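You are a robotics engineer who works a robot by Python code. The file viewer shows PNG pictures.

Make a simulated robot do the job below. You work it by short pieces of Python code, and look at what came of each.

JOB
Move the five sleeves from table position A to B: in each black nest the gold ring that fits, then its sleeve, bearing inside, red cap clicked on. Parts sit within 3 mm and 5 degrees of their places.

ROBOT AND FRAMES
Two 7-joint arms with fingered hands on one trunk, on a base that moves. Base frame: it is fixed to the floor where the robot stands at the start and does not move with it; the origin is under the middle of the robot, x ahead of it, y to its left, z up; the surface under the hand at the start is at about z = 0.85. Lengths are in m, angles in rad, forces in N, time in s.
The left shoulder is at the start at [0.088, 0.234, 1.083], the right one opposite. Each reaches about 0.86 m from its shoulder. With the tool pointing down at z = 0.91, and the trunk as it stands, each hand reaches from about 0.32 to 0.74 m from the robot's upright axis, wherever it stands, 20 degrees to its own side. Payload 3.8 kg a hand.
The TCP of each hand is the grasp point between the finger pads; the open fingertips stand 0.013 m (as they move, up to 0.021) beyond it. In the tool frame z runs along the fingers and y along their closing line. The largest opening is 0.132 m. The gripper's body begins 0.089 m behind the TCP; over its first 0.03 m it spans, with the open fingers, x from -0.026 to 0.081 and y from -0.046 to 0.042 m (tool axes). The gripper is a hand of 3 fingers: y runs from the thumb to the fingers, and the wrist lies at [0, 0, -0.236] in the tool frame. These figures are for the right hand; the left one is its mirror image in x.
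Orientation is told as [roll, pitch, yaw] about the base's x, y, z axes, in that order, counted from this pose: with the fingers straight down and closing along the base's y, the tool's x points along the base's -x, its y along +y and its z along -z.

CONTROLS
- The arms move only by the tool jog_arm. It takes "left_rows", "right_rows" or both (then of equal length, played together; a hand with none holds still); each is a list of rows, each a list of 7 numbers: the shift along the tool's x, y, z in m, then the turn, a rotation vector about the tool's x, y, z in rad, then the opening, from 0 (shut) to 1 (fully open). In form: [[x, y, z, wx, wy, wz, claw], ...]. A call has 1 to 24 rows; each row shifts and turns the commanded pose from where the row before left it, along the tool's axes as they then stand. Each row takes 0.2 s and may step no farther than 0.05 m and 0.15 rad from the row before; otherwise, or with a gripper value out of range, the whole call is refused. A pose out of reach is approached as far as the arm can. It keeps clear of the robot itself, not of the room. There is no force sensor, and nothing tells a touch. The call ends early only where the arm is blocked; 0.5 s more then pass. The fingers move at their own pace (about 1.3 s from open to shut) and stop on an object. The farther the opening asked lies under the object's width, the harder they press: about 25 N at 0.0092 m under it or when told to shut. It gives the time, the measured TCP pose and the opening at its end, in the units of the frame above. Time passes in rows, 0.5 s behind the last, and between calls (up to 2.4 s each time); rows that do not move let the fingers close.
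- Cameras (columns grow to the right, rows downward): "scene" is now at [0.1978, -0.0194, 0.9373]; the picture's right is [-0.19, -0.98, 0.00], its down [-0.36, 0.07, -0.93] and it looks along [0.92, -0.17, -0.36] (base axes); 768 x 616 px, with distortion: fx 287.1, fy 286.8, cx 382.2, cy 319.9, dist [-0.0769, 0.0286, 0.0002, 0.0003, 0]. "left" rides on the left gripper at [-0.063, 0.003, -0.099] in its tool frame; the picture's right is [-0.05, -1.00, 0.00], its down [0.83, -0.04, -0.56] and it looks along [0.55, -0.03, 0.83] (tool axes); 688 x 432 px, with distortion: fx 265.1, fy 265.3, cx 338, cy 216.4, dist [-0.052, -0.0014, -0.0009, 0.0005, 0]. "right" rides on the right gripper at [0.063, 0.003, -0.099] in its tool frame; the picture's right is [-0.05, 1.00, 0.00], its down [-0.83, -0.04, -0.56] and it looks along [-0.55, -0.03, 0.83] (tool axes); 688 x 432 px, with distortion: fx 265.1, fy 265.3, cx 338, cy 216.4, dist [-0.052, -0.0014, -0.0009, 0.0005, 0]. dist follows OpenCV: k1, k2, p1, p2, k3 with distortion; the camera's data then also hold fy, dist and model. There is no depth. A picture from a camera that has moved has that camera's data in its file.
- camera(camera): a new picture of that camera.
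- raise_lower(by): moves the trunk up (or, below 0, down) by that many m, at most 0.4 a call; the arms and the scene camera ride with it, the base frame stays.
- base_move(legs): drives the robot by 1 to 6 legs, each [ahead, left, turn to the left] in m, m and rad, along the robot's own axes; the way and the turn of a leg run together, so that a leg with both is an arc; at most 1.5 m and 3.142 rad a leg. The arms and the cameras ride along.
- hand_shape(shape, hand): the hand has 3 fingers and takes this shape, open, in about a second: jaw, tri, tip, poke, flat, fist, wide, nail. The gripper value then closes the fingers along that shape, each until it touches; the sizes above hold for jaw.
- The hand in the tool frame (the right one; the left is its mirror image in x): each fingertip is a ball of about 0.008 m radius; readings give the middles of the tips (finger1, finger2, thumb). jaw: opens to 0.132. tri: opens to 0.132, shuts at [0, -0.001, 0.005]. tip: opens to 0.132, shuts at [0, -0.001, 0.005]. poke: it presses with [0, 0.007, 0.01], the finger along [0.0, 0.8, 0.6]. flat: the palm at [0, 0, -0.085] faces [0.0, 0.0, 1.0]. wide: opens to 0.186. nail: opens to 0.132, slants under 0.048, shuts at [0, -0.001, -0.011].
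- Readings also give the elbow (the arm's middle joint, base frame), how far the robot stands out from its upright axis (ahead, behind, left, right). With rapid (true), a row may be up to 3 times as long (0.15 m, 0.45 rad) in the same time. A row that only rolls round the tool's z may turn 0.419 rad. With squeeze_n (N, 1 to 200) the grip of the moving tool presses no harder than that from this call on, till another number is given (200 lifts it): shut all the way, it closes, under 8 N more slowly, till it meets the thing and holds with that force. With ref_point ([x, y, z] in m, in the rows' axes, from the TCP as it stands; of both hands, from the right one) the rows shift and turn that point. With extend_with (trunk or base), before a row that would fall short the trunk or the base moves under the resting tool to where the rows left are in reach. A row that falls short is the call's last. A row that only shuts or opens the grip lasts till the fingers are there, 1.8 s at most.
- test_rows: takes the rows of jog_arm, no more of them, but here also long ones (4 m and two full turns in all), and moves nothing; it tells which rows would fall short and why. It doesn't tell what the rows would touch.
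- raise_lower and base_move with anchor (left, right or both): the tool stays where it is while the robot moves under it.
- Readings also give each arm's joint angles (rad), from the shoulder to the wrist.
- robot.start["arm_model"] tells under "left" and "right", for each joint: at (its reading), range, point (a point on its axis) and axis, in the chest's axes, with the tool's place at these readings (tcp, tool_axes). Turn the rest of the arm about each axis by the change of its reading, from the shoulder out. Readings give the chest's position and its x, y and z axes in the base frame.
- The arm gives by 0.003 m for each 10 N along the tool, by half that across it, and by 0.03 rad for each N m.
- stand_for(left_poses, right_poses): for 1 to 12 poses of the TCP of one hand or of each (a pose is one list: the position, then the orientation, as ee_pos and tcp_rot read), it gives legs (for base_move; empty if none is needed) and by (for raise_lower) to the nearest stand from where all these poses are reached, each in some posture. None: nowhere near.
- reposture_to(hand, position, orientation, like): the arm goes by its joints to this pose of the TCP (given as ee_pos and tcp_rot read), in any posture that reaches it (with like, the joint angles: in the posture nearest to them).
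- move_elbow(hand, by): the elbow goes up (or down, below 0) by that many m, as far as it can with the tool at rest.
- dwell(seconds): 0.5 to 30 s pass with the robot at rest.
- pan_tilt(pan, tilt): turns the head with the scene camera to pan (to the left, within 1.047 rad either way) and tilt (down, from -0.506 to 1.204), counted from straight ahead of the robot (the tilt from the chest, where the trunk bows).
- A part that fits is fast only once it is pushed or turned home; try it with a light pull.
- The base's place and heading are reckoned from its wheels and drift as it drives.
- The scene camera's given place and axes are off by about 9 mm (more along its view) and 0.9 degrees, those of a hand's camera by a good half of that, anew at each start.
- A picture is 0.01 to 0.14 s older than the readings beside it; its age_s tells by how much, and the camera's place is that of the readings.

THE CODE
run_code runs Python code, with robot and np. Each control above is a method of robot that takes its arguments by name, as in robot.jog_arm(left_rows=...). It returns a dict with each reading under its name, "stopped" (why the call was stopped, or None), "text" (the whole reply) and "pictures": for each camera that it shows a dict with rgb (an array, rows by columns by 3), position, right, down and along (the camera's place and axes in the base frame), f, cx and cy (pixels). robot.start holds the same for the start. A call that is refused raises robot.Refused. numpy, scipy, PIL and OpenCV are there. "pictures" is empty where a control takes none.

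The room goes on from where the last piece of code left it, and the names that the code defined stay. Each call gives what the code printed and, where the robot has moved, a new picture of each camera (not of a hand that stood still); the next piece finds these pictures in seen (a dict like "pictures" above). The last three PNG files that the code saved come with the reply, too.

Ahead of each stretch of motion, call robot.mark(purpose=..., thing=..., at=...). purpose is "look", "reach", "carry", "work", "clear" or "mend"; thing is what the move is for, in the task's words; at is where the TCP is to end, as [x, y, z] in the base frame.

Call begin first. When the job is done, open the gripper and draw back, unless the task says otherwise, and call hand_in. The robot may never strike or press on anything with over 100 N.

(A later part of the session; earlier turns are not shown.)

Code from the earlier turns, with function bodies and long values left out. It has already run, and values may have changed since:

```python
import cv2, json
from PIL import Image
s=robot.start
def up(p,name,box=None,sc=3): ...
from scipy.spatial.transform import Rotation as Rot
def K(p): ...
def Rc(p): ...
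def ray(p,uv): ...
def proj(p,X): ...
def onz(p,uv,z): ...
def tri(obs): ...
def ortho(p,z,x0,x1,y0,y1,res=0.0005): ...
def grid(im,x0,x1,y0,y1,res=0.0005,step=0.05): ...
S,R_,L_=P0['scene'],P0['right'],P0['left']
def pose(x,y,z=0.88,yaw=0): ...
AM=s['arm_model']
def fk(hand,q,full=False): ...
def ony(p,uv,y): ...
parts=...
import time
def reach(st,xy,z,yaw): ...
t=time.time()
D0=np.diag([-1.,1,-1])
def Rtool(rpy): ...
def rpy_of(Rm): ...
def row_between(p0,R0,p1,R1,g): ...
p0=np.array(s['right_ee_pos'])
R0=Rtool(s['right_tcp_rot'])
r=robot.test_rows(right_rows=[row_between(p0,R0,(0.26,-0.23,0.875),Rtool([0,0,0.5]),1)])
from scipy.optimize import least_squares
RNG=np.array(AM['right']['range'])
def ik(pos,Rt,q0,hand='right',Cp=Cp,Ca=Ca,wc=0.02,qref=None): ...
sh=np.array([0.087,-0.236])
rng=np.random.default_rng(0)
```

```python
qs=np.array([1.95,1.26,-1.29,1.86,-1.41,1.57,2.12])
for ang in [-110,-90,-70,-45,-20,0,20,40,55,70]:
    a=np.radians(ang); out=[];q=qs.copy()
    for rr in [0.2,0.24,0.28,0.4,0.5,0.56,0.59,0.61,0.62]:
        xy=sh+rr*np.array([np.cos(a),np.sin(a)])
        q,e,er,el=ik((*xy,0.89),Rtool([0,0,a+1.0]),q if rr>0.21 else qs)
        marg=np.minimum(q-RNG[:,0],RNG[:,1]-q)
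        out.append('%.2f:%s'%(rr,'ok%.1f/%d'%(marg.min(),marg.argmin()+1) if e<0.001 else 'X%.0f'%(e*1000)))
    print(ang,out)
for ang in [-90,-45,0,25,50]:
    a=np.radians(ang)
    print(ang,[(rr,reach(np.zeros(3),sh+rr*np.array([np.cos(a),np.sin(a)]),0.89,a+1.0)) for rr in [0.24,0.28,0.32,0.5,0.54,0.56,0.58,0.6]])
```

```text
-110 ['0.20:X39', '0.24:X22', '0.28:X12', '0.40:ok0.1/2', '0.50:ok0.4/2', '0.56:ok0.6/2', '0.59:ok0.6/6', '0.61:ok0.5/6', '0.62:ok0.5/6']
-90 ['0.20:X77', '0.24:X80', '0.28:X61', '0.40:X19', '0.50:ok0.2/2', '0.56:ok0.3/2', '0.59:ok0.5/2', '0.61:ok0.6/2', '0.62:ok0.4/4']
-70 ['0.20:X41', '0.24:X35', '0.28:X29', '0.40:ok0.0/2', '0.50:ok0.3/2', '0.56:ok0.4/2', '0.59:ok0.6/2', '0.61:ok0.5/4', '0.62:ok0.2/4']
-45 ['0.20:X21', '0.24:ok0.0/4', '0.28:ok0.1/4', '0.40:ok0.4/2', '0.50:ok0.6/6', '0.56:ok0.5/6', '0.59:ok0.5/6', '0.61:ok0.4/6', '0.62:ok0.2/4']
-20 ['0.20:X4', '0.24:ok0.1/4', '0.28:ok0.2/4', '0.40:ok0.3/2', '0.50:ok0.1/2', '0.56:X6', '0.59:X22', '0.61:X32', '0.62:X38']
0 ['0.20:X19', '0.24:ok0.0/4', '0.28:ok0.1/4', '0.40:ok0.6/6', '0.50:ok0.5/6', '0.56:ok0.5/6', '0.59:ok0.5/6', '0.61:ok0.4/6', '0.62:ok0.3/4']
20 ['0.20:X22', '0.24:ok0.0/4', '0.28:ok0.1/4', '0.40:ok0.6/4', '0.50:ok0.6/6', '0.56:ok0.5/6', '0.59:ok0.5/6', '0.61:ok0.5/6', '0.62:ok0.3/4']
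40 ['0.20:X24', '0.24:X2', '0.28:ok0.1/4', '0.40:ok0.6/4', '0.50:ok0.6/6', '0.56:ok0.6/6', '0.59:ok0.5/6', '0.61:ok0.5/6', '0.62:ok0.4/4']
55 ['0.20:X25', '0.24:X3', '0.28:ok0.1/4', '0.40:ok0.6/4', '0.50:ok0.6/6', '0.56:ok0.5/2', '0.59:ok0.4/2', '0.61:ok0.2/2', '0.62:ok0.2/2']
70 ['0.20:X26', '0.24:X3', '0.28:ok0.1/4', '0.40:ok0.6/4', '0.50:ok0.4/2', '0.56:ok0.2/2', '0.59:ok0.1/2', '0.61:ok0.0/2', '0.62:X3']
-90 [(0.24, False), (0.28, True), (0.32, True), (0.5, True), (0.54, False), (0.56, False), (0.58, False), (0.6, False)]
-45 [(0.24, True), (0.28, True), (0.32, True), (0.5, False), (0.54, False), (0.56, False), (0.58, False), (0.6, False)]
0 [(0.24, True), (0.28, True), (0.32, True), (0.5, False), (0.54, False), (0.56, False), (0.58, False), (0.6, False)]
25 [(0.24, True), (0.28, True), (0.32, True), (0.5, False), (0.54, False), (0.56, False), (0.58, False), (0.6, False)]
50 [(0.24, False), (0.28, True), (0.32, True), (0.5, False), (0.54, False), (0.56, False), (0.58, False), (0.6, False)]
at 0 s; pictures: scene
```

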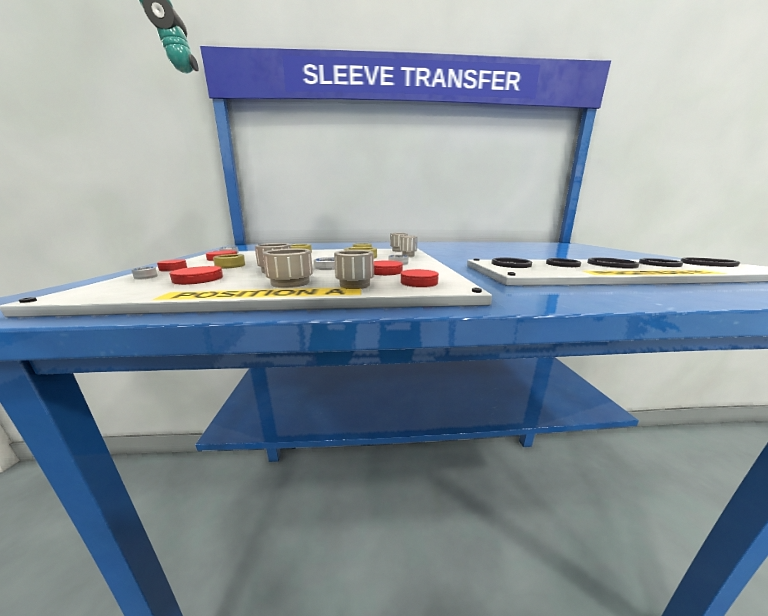

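```python
pl=np.array(s['left_ee_pos']);Rl=Rtool(s['left_tcp_rot'])
shl=np.array([0.087,0.236])
def tr(path,p0=pl,R0=Rl,hand='left'):
    rows=[]
    for p,yaw in path:
        R1=Rtool([0,0,yaw]);rows.append(row_between(p0,R0,p,R1,0.5));p0=np.array(p);R0=R1
    r=robot.test_rows(**{hand+'_rows':rows})
    return r.get(hand+' hand would fall short'),r
for ang in [75,60,30,0,-25,-40,-50]:
    a=np.radians(ang);out=[]
    for rr in [0.22,0.25,0.28,0.55,0.58,0.60,0.615]:
        xy=shl+rr*np.array([np.cos(a),np.sin(a)])
        mid=shl+0.4*np.array([np.cos(a),np.sin(a)])
        f,r=tr([((*mid,0.95),a+0.8),((*xy,0.95),a+0.8),((*xy,0.875),a+0.8)])
        out.append((rr,str(f)[:70]))
    print(ang,out)
```

```text
75 [(0.22, 'row 1, 2, 3 (row 1: joint 2 at its end (1 is at the shoulder); short b'), (0.25, 'row 1, 2, 3 (row 1: joint 2 at its end (1 is at the shoulder); short b'), (0.28, 'row 1, 2, 3 (row 1: joint 2 at its end (1 is at the shoulder); short b'), (0.55, 'row 1, 2 (row 1: joint 2 at its end (1 is at the shoulder); short by 0'), (0.58, 'row 1, 2 (row 1: joint 2 at its end (1 is at the shoulder); short by 0'), (0.6, 'row 1, 2 (row 1: joint 2 at its end (1 is at the shoulder); short by 0'), (0.615, 'row 1, 2 (row 1: joint 2 at its end (1 is at the shoulder); short by 0')]
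60 [(0.22, 'row 2, 3 (row 2: joint 2 at its end (1 is at the shoulder); short by 0'), (0.25, 'row 2, 3 (row 2: joint 2 at its end (1 is at the shoulder); short by 0'), (0.28, 'row 2, 3 (row 2: joint 2 at its end (1 is at the shoulder); short by 0'), (0.55, 'None'), (0.58, 'None'), (0.6, 'None'), (0.615, 'None')]
30 [(0.22, 'row 3 (row 3: joint 2, 4 at its end (1 is at the shoulder); short by 0'), (0.25, 'None'), (0.28, 'None'), (0.55, 'None'), (0.58, 'None'), (0.6, 'None'), (0.615, 'row 2 (row 2: the arm is stretched; short by 0.005 m and 0.0 rad; anot')]
0 [(0.22, 'row 3 (row 3: joint 4, 6 at its end (1 is at the shoulder); short by 0'), (0.25, 'None'), (0.28, 'None'), (0.55, 'None'), (0.58, 'None'), (0.6, 'None'), (0.615, 'None')]
-25 [(0.22, 'row 3 (row 3: joint 4, 6 at its end (1 is at the shoulder); short by 0'), (0.25, 'None'), (0.28, 'None'), (0.55, 'None'), (0.58, 'None'), (0.6, 'None'), (0.615, 'None')]
-40 [(0.22, 'row 2, 3 (row 2: joint 4 at its end (1 is at the shoulder); short by 0'), (0.25, 'None'), (0.28, 'None'), (0.55, 'None'), (0.58, 'None'), (0.6, 'None'), (0.615, 'None')]
-50 [(0.22, 'row 2, 3 (row 2: joint 4 at its end (1 is at the shoulder); short by 0'), (0.25, 'None'), (0.28, 'None'), (0.55, 'row 2, 3 (row 2: the arm would meet the other arm; short by 0.087 m an'), (0.58, 'row 2, 3 (row 2: the arm would meet the other arm; short by 0.118 m an'), (0.6, 'row 2, 3 (row 2: the arm would meet the other arm; short by 0.137 m an'), (0.615, 'row 2, 3 (row 2: the arm would meet the other arm; short by 0.152 m an')]
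at 0 s; pictures: scene
```

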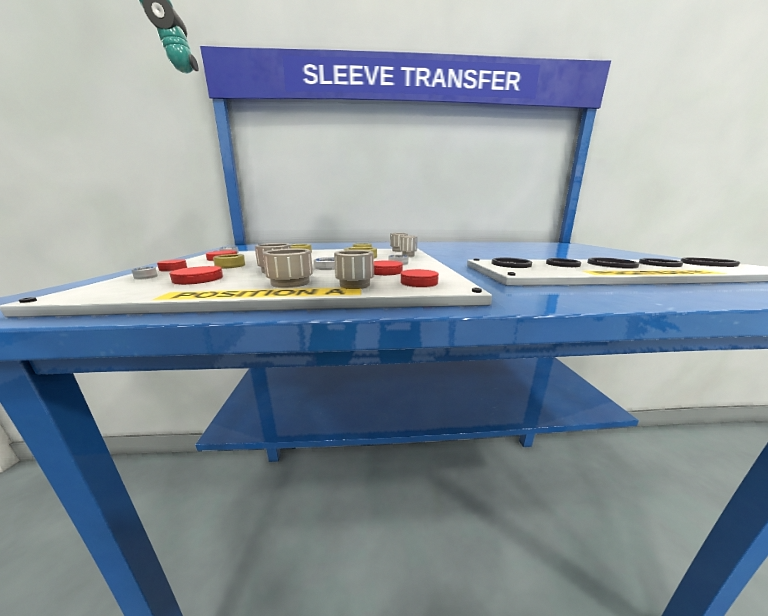

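```python
from scipy.spatial.transform import Slerp
from scipy.interpolate import PchipInterpolator
CMD={'p':np.array([0.4811,0.1594,1.0568]),'R':Rtool([0,0,0]),'g':1.0,'yaw':0.0}
LOG=[];PICS=[];LAST={'r':s}
def rows_from(poses):
    p0,R0=CMD['p'].copy(),CMD['R'].copy();rows=[]
    for p,R1,g in poses:
        rows.append([float(v) for v in row_between(p0,R0,p,R1,float(np.clip(g,0,1)))]);p0=np.array(p);R0=R1
    return rows
def smooth(wps,v=0.042,w=0.135,ease=True,minrows=2,slow_end=0.0):
    # wps: (x,y,z,yaw,grip); shape-preserving spline from the commanded pose
    W=np.array([[*CMD['p'],CMD['yaw'],CMD['g']]]+[list(a) for a in wps],float)
    seg=np.maximum(np.linalg.norm(np.diff(W[:,:3],axis=0),axis=1)/v,np.abs(np.diff(W[:,3]))/w)+1e-3
    u=np.r_[0,np.cumsum(np.sqrt(seg))]
    f=PchipInterpolator(u,W) if len(W)>2 else (lambda t:W[0]+(W[1]-W[0])*(np.asarray(t)/u[-1])[:,None])
    t=np.linspace(0,u[-1],600);Q=f(t)
    ds=np.maximum(np.linalg.norm(np.diff(Q[:,:3],axis=0),axis=1)/v,np.abs(np.diff(Q[:,3]))/w)+1e-9
    sarc=np.r_[0,np.cumsum(ds)];L=sarc[-1]
    if ease:
        sm=(sarc[1:]+sarc[:-1])/2
        sp=np.minimum(1,np.minimum(np.sqrt(1.0*sm+0.03),np.sqrt(0.7*(L-sm)+0.02)))
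        tt=np.r_[0,np.cumsum(ds/sp)]
    else: tt=sarc
    n=max(minrows,int(np.ceil(tt[-1])))
    ti=np.interp(np.linspace(0,tt[-1],n+1)[1:],tt,t);Q=f(ti);Q[-1]=W[-1]
    return Q
def play(Q,tilt=None,**kw):
    r=None
    for i in range(0,len(Q),24):
        q=Q[i:i+24]
        poses=[(a[:3],Rtool([0,0,a[3]]),a[4]) for a in q]
        r=robot.jog_arm(left_rows=rows_from(poses),**kw)
        CMD.update(p=np.array(q[-1][:3]),R=poses[-1][1],g=float(q[-1][4]),yaw=float(q[-1][3]))
        LAST['r']=r;LOG.append((dict(CMD),{k:v for k,v in r.items() if k!='pictures'}))
        if r['stopped']: print('STOPPED',r['stopped']);break
    show(r);return r
def show(r):
    print('t',r['time'],'ee',r['left_ee_pos'],'d(mm)',((np.array(r['left_ee_pos'])-CMD['p'])*1000).round(1),'rot',r['left_tcp_rot'],'yawcmd %.3f'%CMD['yaw'],'w',r['left_grip_width'],'tips',r['left_fingertips'],'q',r['left_joint angles'])
def check(Q):
    bad=robot.test_rows(left_rows=rows_from([(a[:3],Rtool([0,0,a[3]]),a[4]) for a in Q[:24]]))
    return bad.get('left hand would fall short')
def snap(cam='left'):
    r=robot.camera(camera=cam);p=dict(r['pictures'][cam]);p['cam']=cam;p['cmd']=dict(CMD);p['rd']={k:v for k,v in LAST['r'].items() if k!='pictures'};p['i']=len(PICS);PICS.append(p);return p
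p=dict(L_);p.update(cam='left',cmd=dict(CMD),rd={k:v for k,v in s.items() if k!='pictures'},i=0);PICS.append(p)
Q=smooth([(0.62,0.15,1.03,1.5,1.0)]);print(len(Q),check(Q))
robot.mark(purpose='reach',thing='gold ring',at=[0.66,0.14,0.885])
r=play(Q);print(r['text'],r['pictures'].keys())
p=snap();up(p,'a.png',None,2.3)
b=(0.42,0.92,-0.3,0.32)
Image.fromarray(grid(ortho(p,0.875,*b),*b)).save('b.png')
```

```text
13 None
t 3.0 ee [0.6224, 0.1509, 1.0316] d(mm) [2.4 0.9 1.6] rot [0.003, 0.002, 1.497] yawcmd 1.500 w 0.1319 tips [[-0.0122, 0.074, 0.0051], [0.0118, 0.0735, 0.0056], [0.0, -0.0749, 0.0039]] q [2.293, 0.852, -1.403, 1.016, -1.304, 1.792, 0.621]
time: 3.0
left_ee_pos: [0.6224, 0.1509, 1.0316]
left_tcp_rot: [0.003, 0.002, 1.497]
left_grip_width: 0.1319
left_shape: jaw
left_fingertips: [[-0.0122, 0.074, 0.0051], [0.0118, 0.0735, 0.0056], [0.0, -0.0749, 0.0039]]
left_joint angles: [2.293, 0.852, -1.403, 1.016, -1.304, 1.792, 0.621]
left_elbow: [0.3798, 0.313, 1.1973]
right_ee_pos: [0.3805, -0.2194, 1.0791]
right_tcp_rot: [0.0, 0.001, 0.001]
right_grip_width: 0.132
right_shape: jaw
right_fingertips: [[0.0119, 0.074, 0.0053], [-0.0118, 0.0744, 0.0051], [0.001, -0.0747, 0.0044]]
right_joint angles: [0.318, 2.55, 0.56, 1.92, -0.616, 1.454, 2.32]
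right_elbow: [0.1502, -0.4125, 1.3237]
left joints allow a turn about the tool's z of: [3.491, -2.443]
trunk travel left (down, up): [-0.375, 0.107]
robot x, y, heading: [0.0007, -0.0008, -0.003]
stands out: [0.708, 0.28, 0.382, 0.488]
chest position: [0.042, -0.0002, 1.0739]
chest axes: [[0.8923, 0.0, -0.4515], [0.0, 1.0, 0.0], [0.4515, 0.0, 0.8923]]
head pan, tilt: [-0.187, 0.372] dict_keys([])
at 3 s; pictures: scene, left, a.png, b.png
```

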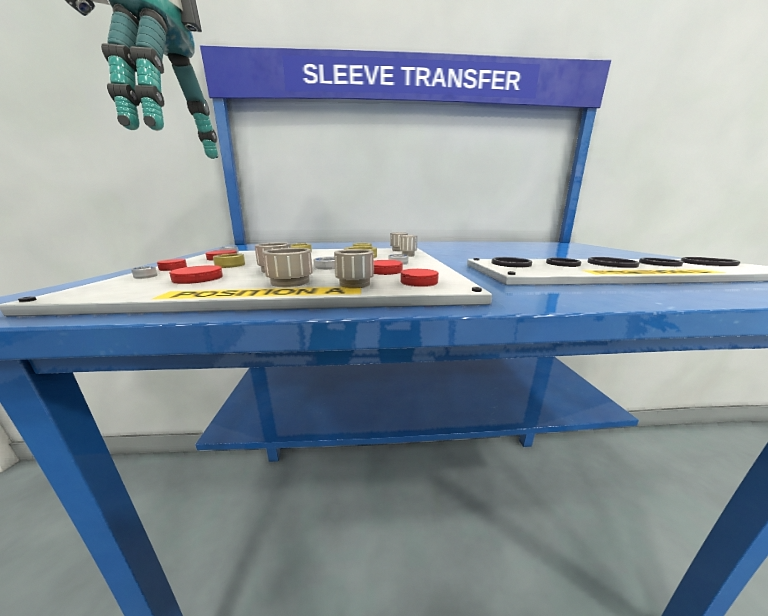

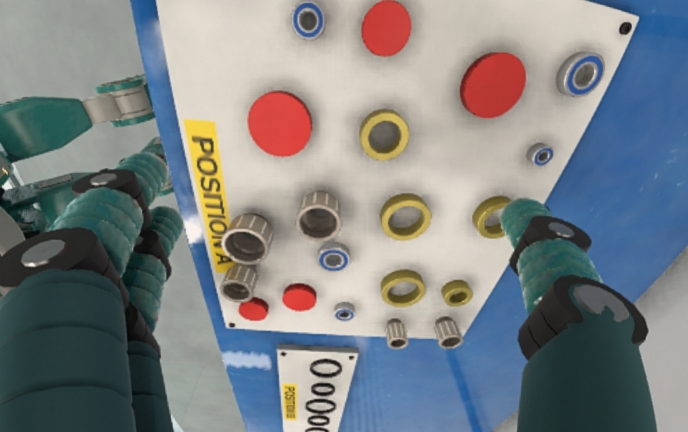

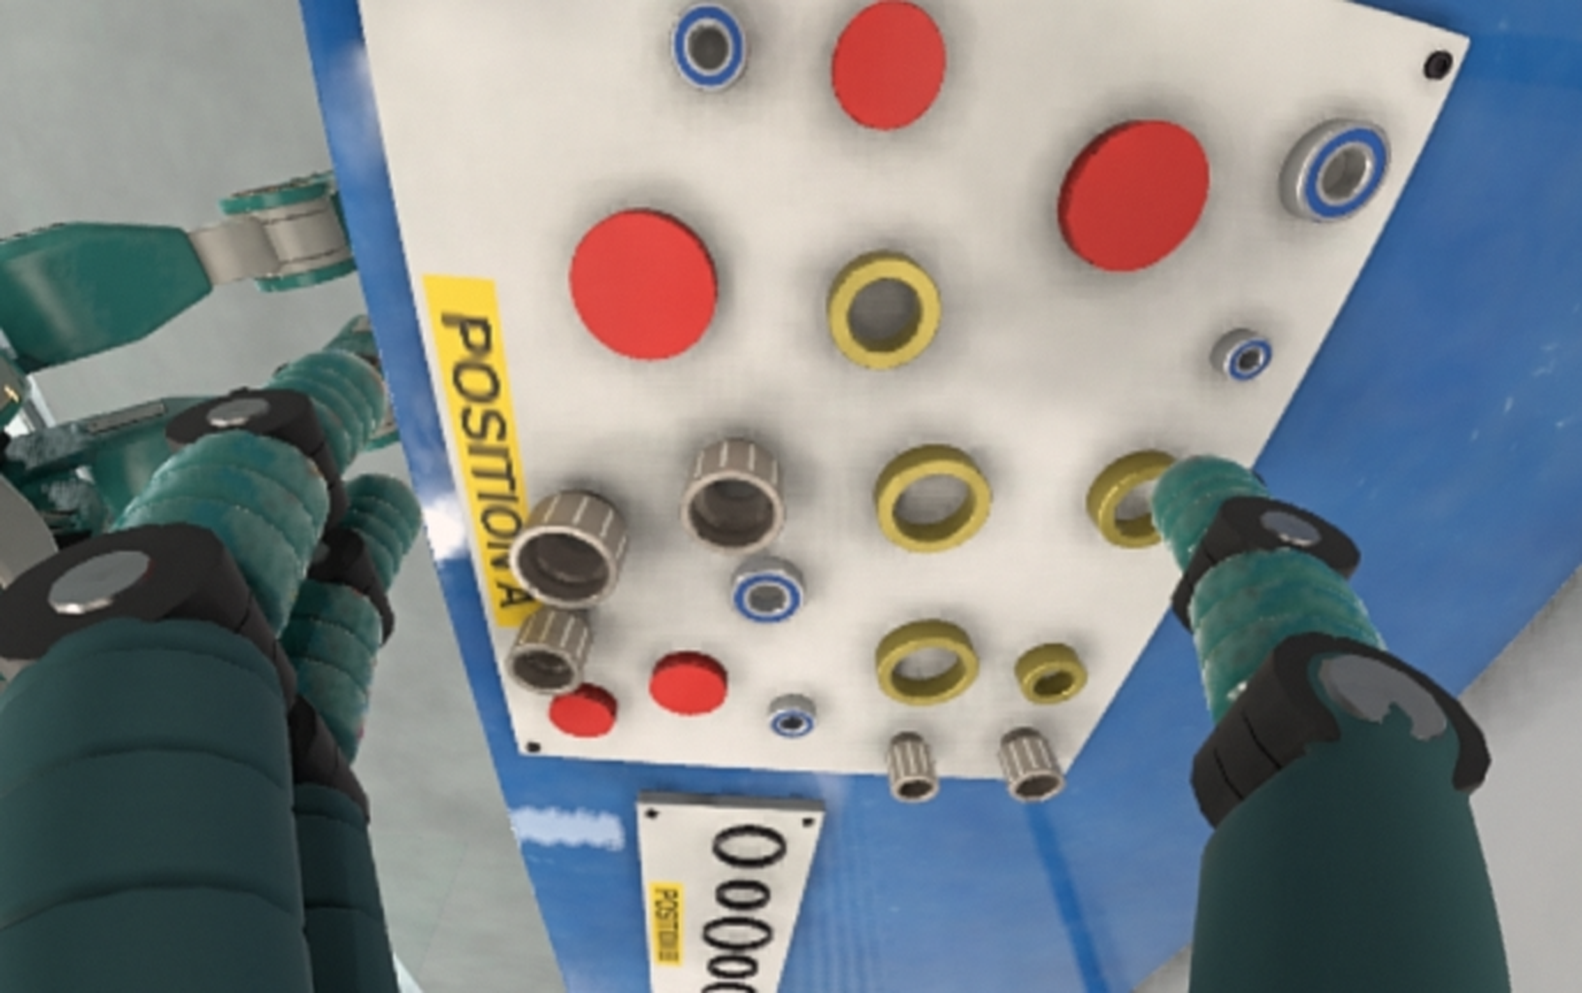

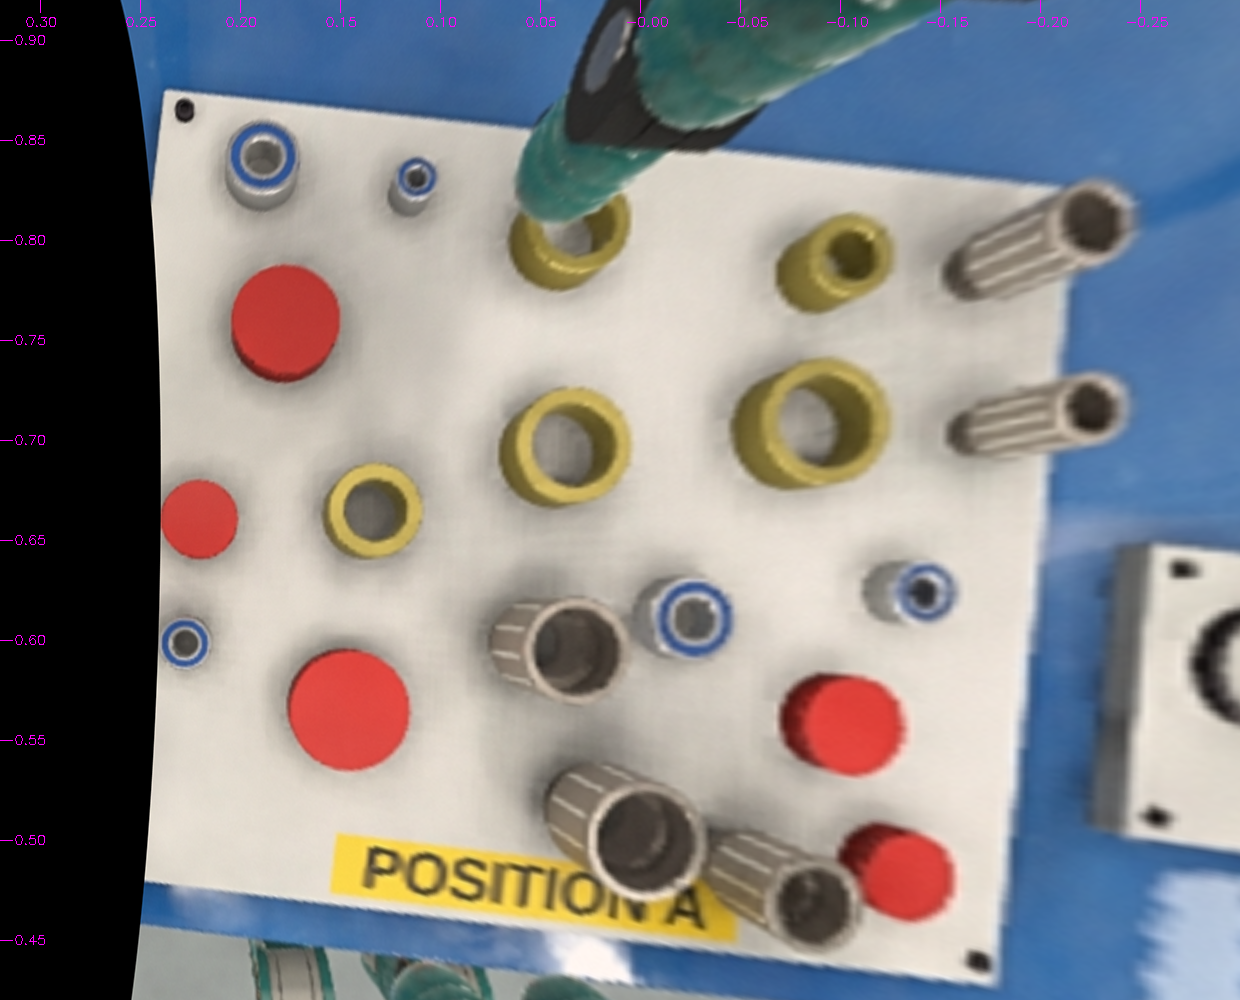

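```python
from scipy.ndimage import map_coordinates, gaussian_filter1d
import scipy.sparse as sp
def chan(p,name):
    key='_'+name
    if key not in p:
        a=np.asarray(p['rgb']).astype(float);R,G,B=a[...,0],a[...,1],a[...,2]
        p[key]={'red':255-(G+B)/2,'gold':255-B,'goldc':(R+G)/2-B,'blue':255-R,'dark':255-(R+G+B)/3,'lum':(R+G+B)/3,'R':R}[name]
    return p[key]
def fingermask(p):
    if '_fm' not in p:
        a=np.asarray(p['rgb']).astype(float);R,G,B=a[...,0],a[...,1],a[...,2]
        m=((G-R>12)&(G-B>-14)).astype(np.uint8)
        m=cv2.morphologyEx(m,cv2.MORPH_OPEN,np.ones((3,3),np.uint8))
        m=cv2.morphologyEx(m,cv2.MORPH_CLOSE,np.ones((25,25),np.uint8)) if p.get('cam')!='scene' and p.get('closefm',0) else m
        p['_fm']=cv2.dilate(m,np.ones((7,7),np.uint8))
    return p['_fm']
def corr(p,mount,dp=np.zeros(6)):
    q=dict(p);R0=Rc(p).T
    U,_,Vt=np.linalg.svd(R0);R0=U@Vt
    R1=Rot.from_rotvec(dp[3:6]).as_matrix()@R0@Rot.from_rotvec(mount[3:6]).as_matrix()
    q['position']=np.array(p['position'])+R0@mount[:3]+dp[:3]
    q['right'],q['down'],q['along']=R1.T
    return q
def outline(p,c,R,z0,z1,part='all',n=90):
    # points of the outline of a cylinder z0..z1 (a circle if equal); part: near / far / all
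    th=np.linspace(0,2*np.pi,n,endpoint=False);nr=np.c_[np.cos(th),np.sin(th)]
    P=np.array(c)+R*nr;v=p['position'][:2]-P;face=(v*nr).sum(1)/np.linalg.norm(v,axis=1)
    z=np.where(face>0,z0,z1);X=np.c_[P,z]
    keep={'all':np.ones(n,bool),'near':face>0.1,'far':face<-0.1}[part]
    uv=proj(p,X);tg=proj(p,X+1e-4*np.c_[-nr[:,1],nr[:,0],0*th])-uv;out=proj(p,X+1e-4*np.c_[nr,0*th])-uv
    nn=np.c_[tg[:,1],-tg[:,0]];nn/=np.linalg.norm(nn,axis=1,keepdims=True)+1e-12;nn*=np.sign((nn*out).sum(1))[:,None]
    return uv[keep],nn[keep]
def findedge(p,uv,nn,ch,pol,win=3,thr=6,fm=True):
    # pol +1: the channel is higher inside
    I=chan(p,ch);t=np.arange(-win-2,win+2.01,0.25)
    H,W=I.shape;ok=(uv[:,0]>2)&(uv[:,0]<W-3)&(uv[:,1]>2)&(uv[:,1]<H-3)
    uv,nn=uv[ok],nn[ok]
    if len(uv)==0: return np.zeros((0,2))
    S_=uv[:,None]+t[None,:,None]*nn[:,None]
    prof=map_coordinates(I,[S_[...,1],S_[...,0]],order=1,mode='nearest')
    g=-pol*gaussian_filter1d(prof,2.4,axis=1,order=1)*4
    g[:,:8]=-99;g[:,-8:]=-99;k=g.argmax(1);i=np.arange(len(k))
    good=(g[i,k]>thr)&(k>8)&(k<len(t)-9)
    a,b,c=g[i,np.clip(k-1,0,None)],g[i,k],g[i,np.clip(k+1,None,len(t)-1)]
    off=t[k]+0.25*np.clip(0.5*(a-c)/(a-2*b+c-1e-9),-1,1)
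    E=uv+off[:,None]*nn
    if fm:
        m=fingermask(p);good&=m[np.clip(E[:,1].round().astype(int),0,H-1),np.clip(E[:,0].round().astype(int),0,W-1)]==0
    return E[good]
def normpts(p,E):
    n=cv2.undistortPointsIter(np.array(E,float).reshape(-1,1,2),K(p),np.array(p['dist'],float),None,None,(3,100,1e-9)).reshape(-1,2)
    return np.c_[n,np.ones(len(n))]
def cylres(o,d,c,R,z0,z1,f=265.):
    A=o[:2]+d[:,:2]*((z0-o[2])/d[:,2])[:,None];B=o[:2]+d[:,:2]*((z1-o[2])/d[:,2])[:,None]
    AB=B-A;t=np.clip(((c-A)*AB).sum(1)/((AB*AB).sum(1)+1e-14),0,1);Pn=A+t[:,None]*AB-c
    dist=np.linalg.norm(Pn,axis=1);nr=Pn/dist[:,None]
    z=z0+t*(z1-z0);lam=(z-o[2])/d[:,2]
    sc=np.sqrt(1+((nr*d[:,:2]).sum(1)/d[:,2])**2)
    return (dist-R)/sc/lam*f
ZB=0.861
V={'zb':ZB,'hc':0.012,'hr':0.017,'hb':0.012,'hs':0.04,'hn':0.006,'hw':0.003,'Rw':0.0045}
init=dict(r5=(0.665,0.134,0.023),r1=(0.697,0.037,0.0285),r2=(0.803,0.035,0.026),r3=(0.709,-0.085,0.0315),r4=(0.79,-0.098,0.02),
 c1=(0.6605,0.221,0.0195),c2=(0.565,0.146,0.03),c3=(0.76,0.178,0.027),c4=(0.557,-0.107,0.025),c5=(0.481,-0.134,0.022),
 b1=(0.598,0.228,0.0125),b2=(0.841,0.189,0.017),b3=(0.61,-0.027,0.019),b4=(0.623,-0.142,0.0145),b5=(0.831,0.112,0.01))
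p1=PICS[1]
for k,uv,R in [('s1',(565/2.3,559/2.3),0.026),('s2',(545/2.3,665/2.3),0.0205),('s3',(732/2.3,511/2.3),0.023),('s4',(913/2.3,786/2.3),0.015),('s5',(1037/2.3,783/2.3),0.018)]:
    print(k,onz(p1,uv,0.901).round(4))
for k,uv in dict(wAfl=(1438/2.3,64/2.3),wAnr=(533/2.3,748/2.3),wBnl=(652/2.3,814/2.3),wBfl=(808/2.3,822/2.3)).items(): print(k,onz(p1,uv,0.863).round(4))
for k,uv in dict(wAnr=(381.4,159.2),wAnl=(674.7,181),wAfr=(353,334.3),wBnl=(316.5,211),wBfl=(315.5,273.5),wBnr=(19.5,197),wBfr=(59,261)).items(): print(k,onz(R_,uv,0.863).round(4))
up(p1,'a.png',(230,0,480,180),6);up(p1,'b.png',(210,170,480,360),5.5)
```

```text
s1 [[0.5144 0.0246 0.901 ]]
s2 [[ 0.4857 -0.0522  0.901 ]]
s3 [[0.598  0.0518 0.901 ]]
s4 [[ 0.7053 -0.1773  0.901 ]]
s5 [[ 0.7898 -0.1776  0.901 ]]
wAfl [[0.8766 0.2288 0.863 ]]
wAnr [[ 0.4305 -0.1888  0.863 ]]
wBnl [[ 0.507  -0.2816  0.863 ]]
wBfl [[ 0.6368 -0.2951  0.863 ]]
wAnr [[ 0.4436 -0.1685  0.863 ]]
wAnl [[0.491  0.2655 0.863 ]]
wAfr [[ 0.818  -0.2114  0.863 ]]
wBnl [[ 0.5155 -0.2566  0.863 ]]
wBfl [[ 0.6382 -0.2703  0.863 ]]
wBnr [[ 0.4671 -0.7009  0.863 ]]
wBfr [[ 0.5944 -0.7174  0.863 ]]
at 3 s; pictures: a.png, b.png
```

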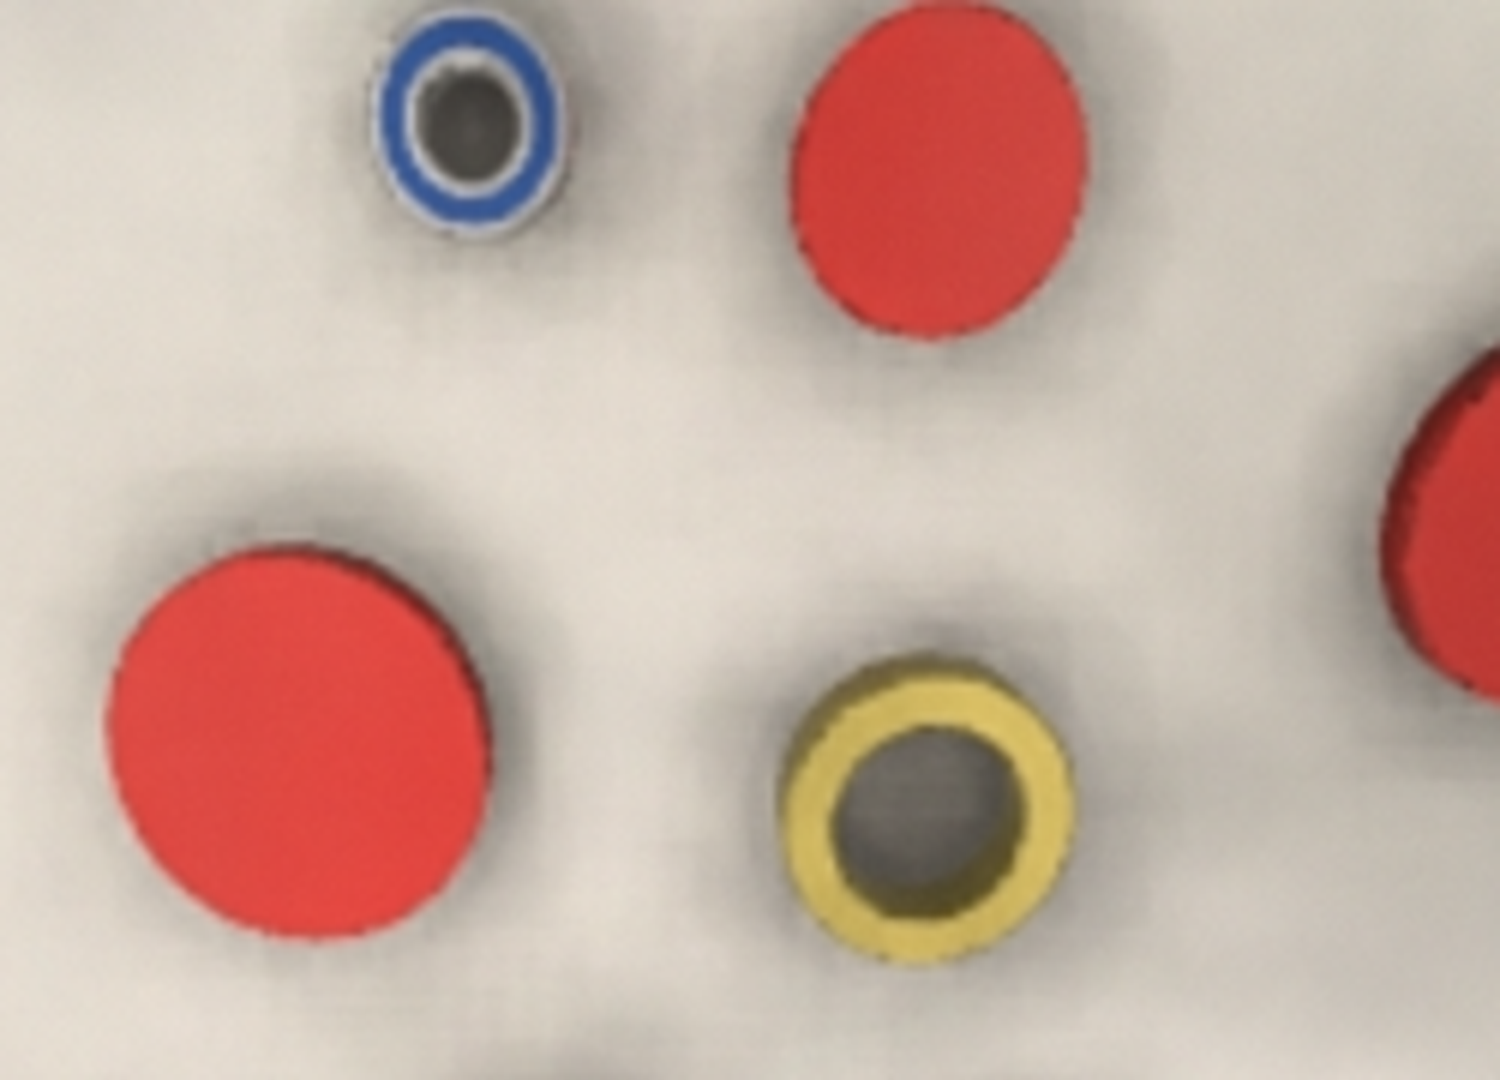

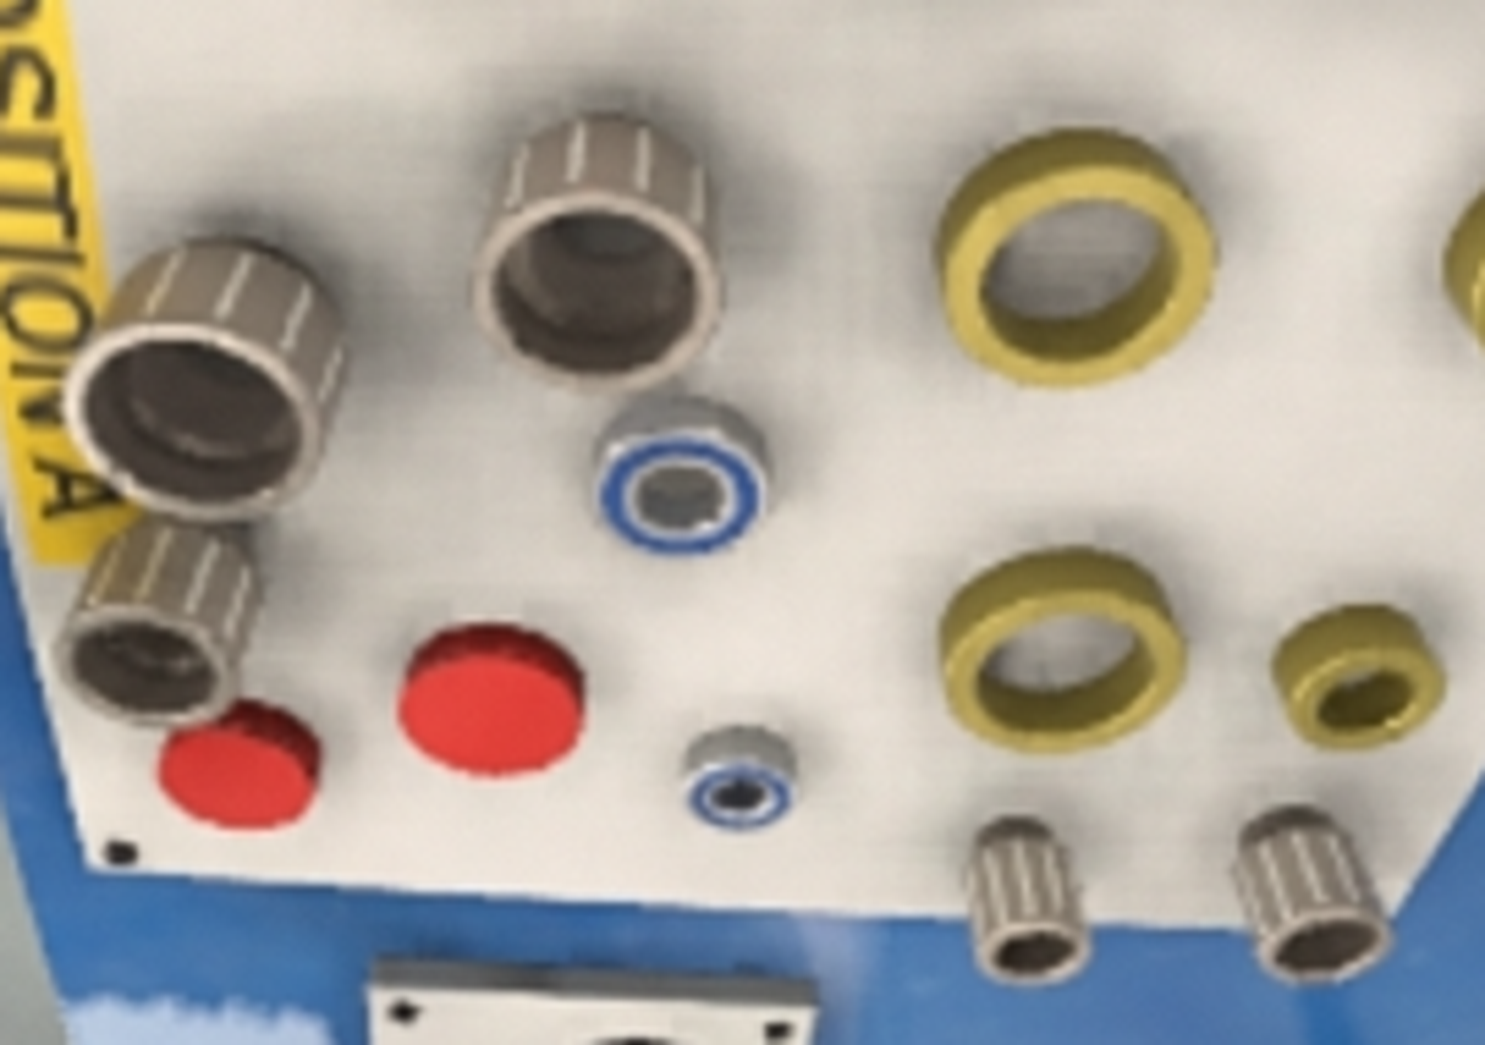

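```python
def chan(p,name):
    key='_'+name
    if key not in p:
        a=np.asarray(p['rgb']).astype(float);R,G,B=a[...,0],a[...,1],a[...,2]
        p[key]={'red':lambda:255-(G+B)/2,'redc':lambda:R-(G+B)/2,'gold':lambda:255-B,'goldc':lambda:(R+G)/2-B,'blue':lambda:B-R,'dark':lambda:255-(R+G+B)/3,'lum':lambda:(R+G+B)/3,'R':lambda:R}[name]()
    return p[key]
V={'zb':0.861,'hc':0.012,'hr':0.017,'hb':0.012,'hs':0.04,'hn':0.006,'hw':0.003,'Rw':0.0045}
PRI={}
def addv(n,v,sig=None,mu=None):
    V[n]=v
    if sig: PRI[n]=(v if mu is None else mu,sig)
for n,sg in dict(zb=0.01,hc=0.004,hr=0.004,hb=0.004,hs=0.005,hn=0.003,hw=0.001,Rw=0.001).items(): PRI[n]=(V[n],sg)
init.update(s1=(0.5144,0.0246,0.021),s2=(0.4857,-0.05,0.016),s3=(0.598,0.0518,0.0185),s4=(0.7053,-0.172,0.011),s5=(0.7898,-0.172,0.0135),
 wAfl=(0.8766,0.2288,0),wAnr=(0.442,-0.175,0),wAnl=(0.493,0.27,0),wAfr=(0.822,-0.215,0),wBnl=(0.514,-0.262,0),wBfl=(0.638,-0.275,0),wBnr=(0.467,-0.701,0),wBfr=(0.594,-0.717,0),
 n1=(0.589,-0.307,0.031),n2=(0.581,-0.394,0.026),n3=(0.569,-0.48,0.036),n4=(0.561,-0.576,0.029),n5=(0.552,-0.669,0.034))
for k,(x,y,R) in init.items():
    addv(k+'.x',x,0.05);addv(k+'.y',y,0.05)
    if k[0]=='b': addv(k+'.R',R-0.0012,0.005);addv(k+'.Ri',R*0.62,0.005)
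    elif k[0]!='w': addv(k+'.R',R,0.005)
for cam,(a,b) in dict(left=(0.004,0.007),right=(0.004,0.007),scene=(0.008,0.012)).items():
    for i in range(6): addv('%s.m%d'%(cam,i),0.0,a if i<3 else b)
def feats(k):
    t=k[0]
    if t=='c': return [(k,k+'.R',('zb',),('zb','hc'),'red',1,'all')]
    if t=='r': return [(k,k+'.R',('zb',),('zb','hr'),'gold',1,'all')]
    if t=='b': return [(k,k+'.R',('zb','hb'),('zb','hb'),'blue',1,'all'),(k,k+'.Ri',('zb','hb'),('zb','hb'),'blue',-1,'all')]
    if t=='s': return [(k,k+'.R',('zb','hs'),('zb','hs'),'dark',1,'all')]
    if t=='w': return [(k,'Rw',('zb',),('zb','hw'),'dark',1,'all')]
    if t=='n': return [(k,k+'.R',('zb',),('zb','hn'),'dark',1,'all')]
def addpic(p,ep=0,sp_=0.0008,sr=0.0015):
    p['ep']=ep
    for i in range(6): addv('p%d.%d'%(p['i'],i),0.0,sp_ if i<3 else sr)
    U,_,Vt=np.linalg.svd(Rc(p).T);p['_R0']=U@Vt
for i in range(3): addv('e0.%d'%i,0.0,1e-7)
def campose(p,V=V):
    m=np.array([V['%s.m%d'%(p['cam'],i)] for i in range(6)]);dp=np.array([V.get('p%d.%d'%(p['i'],i),0) for i in range(6)])
    R0=p['_R0'];R1=cv2.Rodrigues(dp[3:])[0]@R0@cv2.Rodrigues(m[3:])[0];o=np.array(p['position'])+R0@m[:3]+dp[:3]
    e=[V['e%d.%d'%(p['ep'],i)] for i in range(3)];c,sn=np.cos(e[2]),np.sin(e[2]);Rz=np.array([[c,-sn,0],[sn,c,0],[0,0,1]]);piv=np.array([0.6,-0.2,0])
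    return Rz@(o-piv)+piv+[e[0],e[1],0],Rz@R1
def cp(p):
    o,R1=campose(p);q=dict(p);q['position']=o;q['right'],q['down'],q['along']=R1.T;return q
def fgeom(f,V=V): return np.array([V[f[0]+'.x'],V[f[0]+'.y']]),V[f[1]],sum(V[a] for a in f[2]),sum(V[a] for a in f[3])
def bestshift(p,fl,rad):
    best=None;sh=np.array([(a,b) for a in np.arange(-rad,rad+.1,1) for b in np.arange(-rad,rad+.1,1)]);sc=np.zeros(len(sh))
    for uv,nn,ch,pol in fl:
        I=chan(p,ch);U=uv[None]+sh[:,None]
        a=U-1.2*nn;b=U+1.2*nn
        sc+=np.clip(pol*(map_coordinates(I,[a[...,1],a[...,0]],order=1,mode='nearest')-map_coordinates(I,[b[...,1],b[...,0]],order=1,mode='nearest')),-10,50).sum(1)
    return sh[sc.argmax()]
OBS={}
def observe(p,keys,rad=0,win=2.0,minfrac=0.3,fl=None):
    for ch in('red','gold','blue','dark'): chan(p,ch)
    fingermask(p);q=cp(p)
    for k in keys:
        F=feats(k) if fl is None else fl[k];L=[]
        for f in F:
            c,R,z0,z1=fgeom(f);dist=np.linalg.norm(q['position']-[*c,z1]);n=int(np.clip(2*np.pi*R/dist*265/1.5,16,120))
            uv,nn=outline(q,c,R,z0,z1,f[6],n);L.append((uv,nn,f[4],f[5]))
        sh=bestshift(p,L,rad) if rad else 0
        for f,(uv,nn,ch,pol) in zip(F,L):
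            E=findedge(q,uv+sh,nn,ch,pol,win);OBS.pop((p['i'],f),None)
            if len(E)>max(5,minfrac*len(uv)): OBS[(p['i'],f)]=(E,normpts(p,E))
def ores(key,V=V,pose=None):
    i,f=key;p=PICS[i];o,R1=pose or campose(p,V);return cylres(o,OBS[key][1]@R1.T,*fgeom(f,V),p['f'])
def solve(it=6,free=None,pics=None,verbose=True):
    keys=[k for k in OBS if pics is None or k[0] in pics]
    def ov(k):
        i,f=k;p=PICS[i]
        return list(dict.fromkeys([f[0]+'.x',f[0]+'.y',f[1],*f[2],*f[3]])),['%s.m%d'%(p['cam'],j) for j in range(6)]+['p%d.%d'%(i,j) for j in range(6)]+['e%d.%d'%(p['ep'],j) for j in range(3)]
    names=list(dict.fromkeys(n for k in keys for n in sum(ov(k),[]) if free is None or free(n)));ix={n:j for j,n in enumerate(names)}
    for _ in range(it):
        H=np.zeros((len(names),)*2);g=np.zeros(len(names));PC={}
        for k in keys:
            a,b=ov(k);a=[n for n in a if n in ix];b=[n for n in b if n in ix];p=PICS[k[0]]
            if k[0] not in PC:
                d={None:campose(p)}
                for n in b:
                    V[n]+=1e-6;d[n]=campose(p);V[n]-=1e-6
                PC[k[0]]=d
            d=PC[k[0]];r=ores(k,V,d[None]);J=[]
            for n in a:
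                V[n]+=1e-6;J.append((ores(k,V,d[None])-r)/1e-6);V[n]-=1e-6
            for n in b: J.append((ores(k,V,d[n])-r)/1e-6)
            if not J: continue
            J=np.array(J).T;sc=max(0.4,1.5*np.median(np.abs(r)));w=1/(1+(r/sc)**2)/0.3**2*min(1,12/len(r))
            j=[ix[n] for n in a+b];H[np.ix_(j,j)]+=J.T@(J*w[:,None]);g[j]+=J.T@(w*r)
        for n,j in ix.items():
            mu,sg=PRI.get(n,(V[n],0.05));H[j,j]+=1/sg**2;g[j]+=(V[n]-mu)/sg**2
        dx=-np.linalg.solve(H,g)
        for n,j in ix.items(): V[n]+=dx[j]
    C=np.sqrt(np.diag(np.linalg.inv(H)));SD.update({n:C[j] for n,j in ix.items()})
    if verbose: print('median |res| per picture',{i:round(float(np.median(np.abs(np.concatenate([ores(k) for k in keys if k[0]==i])))),2) for i in sorted({k[0] for k in keys})})
SD={}
def draw(p,name,box=None,sc=2.3,extra=()):
    q=cp(p);im=Image.fromarray(np.asarray(p['rgb']).astype(np.uint8));box=box or (0,0,im.width,im.height)
    im=np.array(im.crop(box).resize((int((box[2]-box[0])*sc),int((box[3]-box[1])*sc)),Image.LANCZOS))
    T=lambda u:tuple(int(round(v)) for v in (np.array(u)+0.5-box[:2])*sc-0.5)
    for (i,f),(E,_) in OBS.items():
        if i==p['i']:
            for u in outline(q,*fgeom(f),f[6],60)[0]: cv2.circle(im,T(u),1,(0,255,0),-1)
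            for u in E: cv2.circle(im,T(u),1,(255,0,255),-1)
    for g in extra:
        for u in outline(q,*g,'all',72)[0]: cv2.circle(im,T(u),1,(0,255,255),-1)
    Image.fromarray(im).save(name)
def rep(keys):
    for k in keys: print(k,' '.join('%s=%.1f(%.1f)'%(a,V[k+'.'+a]*1000,SD.get(k+'.'+a,9)*1000) for a in('x','y','R','Ri') if k+'.'+a in V))
def repg():
    print(' '.join('%s=%.1f(%.1f)'%(a,V[a]*1000,SD.get(a,9)*1000) for a in V if '.' not in a))
    for c in('left','right','scene'): print(c,[round(V['%s.m%d'%(c,i)]*1000,1) for i in range(6)],[round(SD.get('%s.m%d'%(c,i),9)*1000,1) for i in range(6)])
for cam,pp in(('right',R_),('scene',S)):
    p=dict(pp);p.update(cam=cam,i=len(PICS));PICS.append(p)
for p in PICS: addpic(p)
VIS={0:['c4','c5','s1','s2','wAnr','wAnl'],1:[k for k in init if k[0] in 'rcbs']+['wAfl','wAnr','wBnl','wBfl','n1'],
 2:['c4','c5','b3','b4','r2','r3','r4','s4','s5','wAnr','wAnl','wAfr','wBnl','wBfl','wBnr','wBfr','n1','n2','n3','n5']}
for i,ks in VIS.items(): observe(PICS[i],ks,rad=7)
solve(8)
for i,ks in VIS.items(): observe(PICS[i],ks,rad=2)
solve(8)
rep(init);repg()
draw(PICS[0],'a.png');draw(PICS[1],'b.png');draw(PICS[2],'c.png')
```

```text
median |res| per picture {0: 0.14, 1: 0.11, 2: 0.11}
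median |res| per picture {0: 0.11, 1: 0.11, 2: 0.12}
r5 x=664.5(1.3) y=131.1(1.1) R=22.6(0.2)
r1 x=695.0(1.6) y=38.0(1.6) R=27.3(0.2)
r2 x=801.5(2.3) y=35.5(1.9) R=24.5(0.2)
r3 x=706.5(1.9) y=-80.3(2.4) R=29.7(0.3)
r4 x=785.0(2.4) y=-92.8(2.6) R=19.5(0.2)
c1 x=660.6(1.2) y=214.6(1.0) R=18.7(0.2)
c2 x=568.8(0.9) y=142.4(1.0) R=28.7(0.2)
c3 x=756.8(1.8) y=173.2(1.3) R=26.1(0.2)
c4 x=562.2(1.6) y=-97.1(2.4) R=23.5(0.2)
c5 x=490.9(1.7) y=-122.7(2.6) R=21.0(0.2)
b1 x=600.7(0.9) y=221.4(0.9) R=11.1(0.1) Ri=8.1(0.1)
b2 x=835.3(2.4) y=184.3(1.5) R=15.4(0.1) Ri=11.3(0.1)
b3 x=613.0(1.4) y=-21.6(1.9) R=17.9(0.2) Ri=12.4(0.1)
b4 x=626.0(1.8) y=-130.8(2.6) R=14.1(0.2) Ri=8.1(0.1)
b5 x=825.0(2.3) y=110.4(1.6) R=9.3(0.1) Ri=5.8(0.1)
s1 x=518.3(1.2) y=21.8(1.6) R=21.2(0.2)
s2 x=491.3(1.5) y=-49.8(2.1) R=16.0(0.1)
s3 x=599.9(1.2) y=51.1(1.5) R=18.7(0.2)
s4 x=704.8(2.2) y=-169.0(2.9) R=10.2(0.2)
s5 x=785.1(2.6) y=-170.6(3.1) R=12.9(0.2)
wAfl x=867.5(2.7) y=222.9(1.7)
wAnr x=444.2(2.0) y=-169.4(2.9)
wAnl x=494.2(1.0) y=265.8(1.1)
wAfr x=817.2(3.0) y=-213.5(3.4)
wBnl x=515.6(2.2) y=-257.4(3.5)
wBfl x=637.5(2.3) y=-271.9(3.6)
wBnr x=465.6(3.9) y=-692.6(6.9)
wBfr x=587.1(4.0) y=-706.7(7.0)
n1 x=589.5(2.4) y=-306.9(3.8) R=29.9(0.3)
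n2 x=579.1(2.7) y=-395.5(4.5) R=24.6(0.3)
n3 x=569.1(3.1) y=-483.7(5.2) R=34.4(0.6)
n4 x=561.0(9000.0) y=-576.0(9000.0) R=29.0(9000.0)
n5 x=548.7(3.8) y=-661.5(6.6) R=32.4(0.4)
zb=869.2(3.4) hc=11.0(0.2) hr=14.7(0.3) hb=11.4(0.2) hs=34.9(0.4) hn=5.6(0.3) hw=1.7(0.2) Rw=4.8(0.1)
left [np.float64(-0.7), np.float64(2.9), np.float64(8.2), np.float64(5.0), np.float64(7.3), np.float64(3.1)] [np.float64(1.0), np.float64(1.7), np.float64(2.4), np.float64(1.6), np.float64(2.7), np.float64(3.6)]
right [np.float64(-2.0), np.float64(2.5), np.float64(-3.0), np.float64(-4.5), np.float64(4.9), np.float64(5.2)] [np.float64(3.3), np.float64(2.6), np.float64(2.8), np.float64(2.0), np.float64(2.9), np.float64(3.7)]
scene [0.0, 0.0, 0.0, 0.0, 0.0, 0.0] [9000, 9000, 9000, 9000, 9000, 9000]
at 3 s; pictures: a.png, b.png, c.png
```

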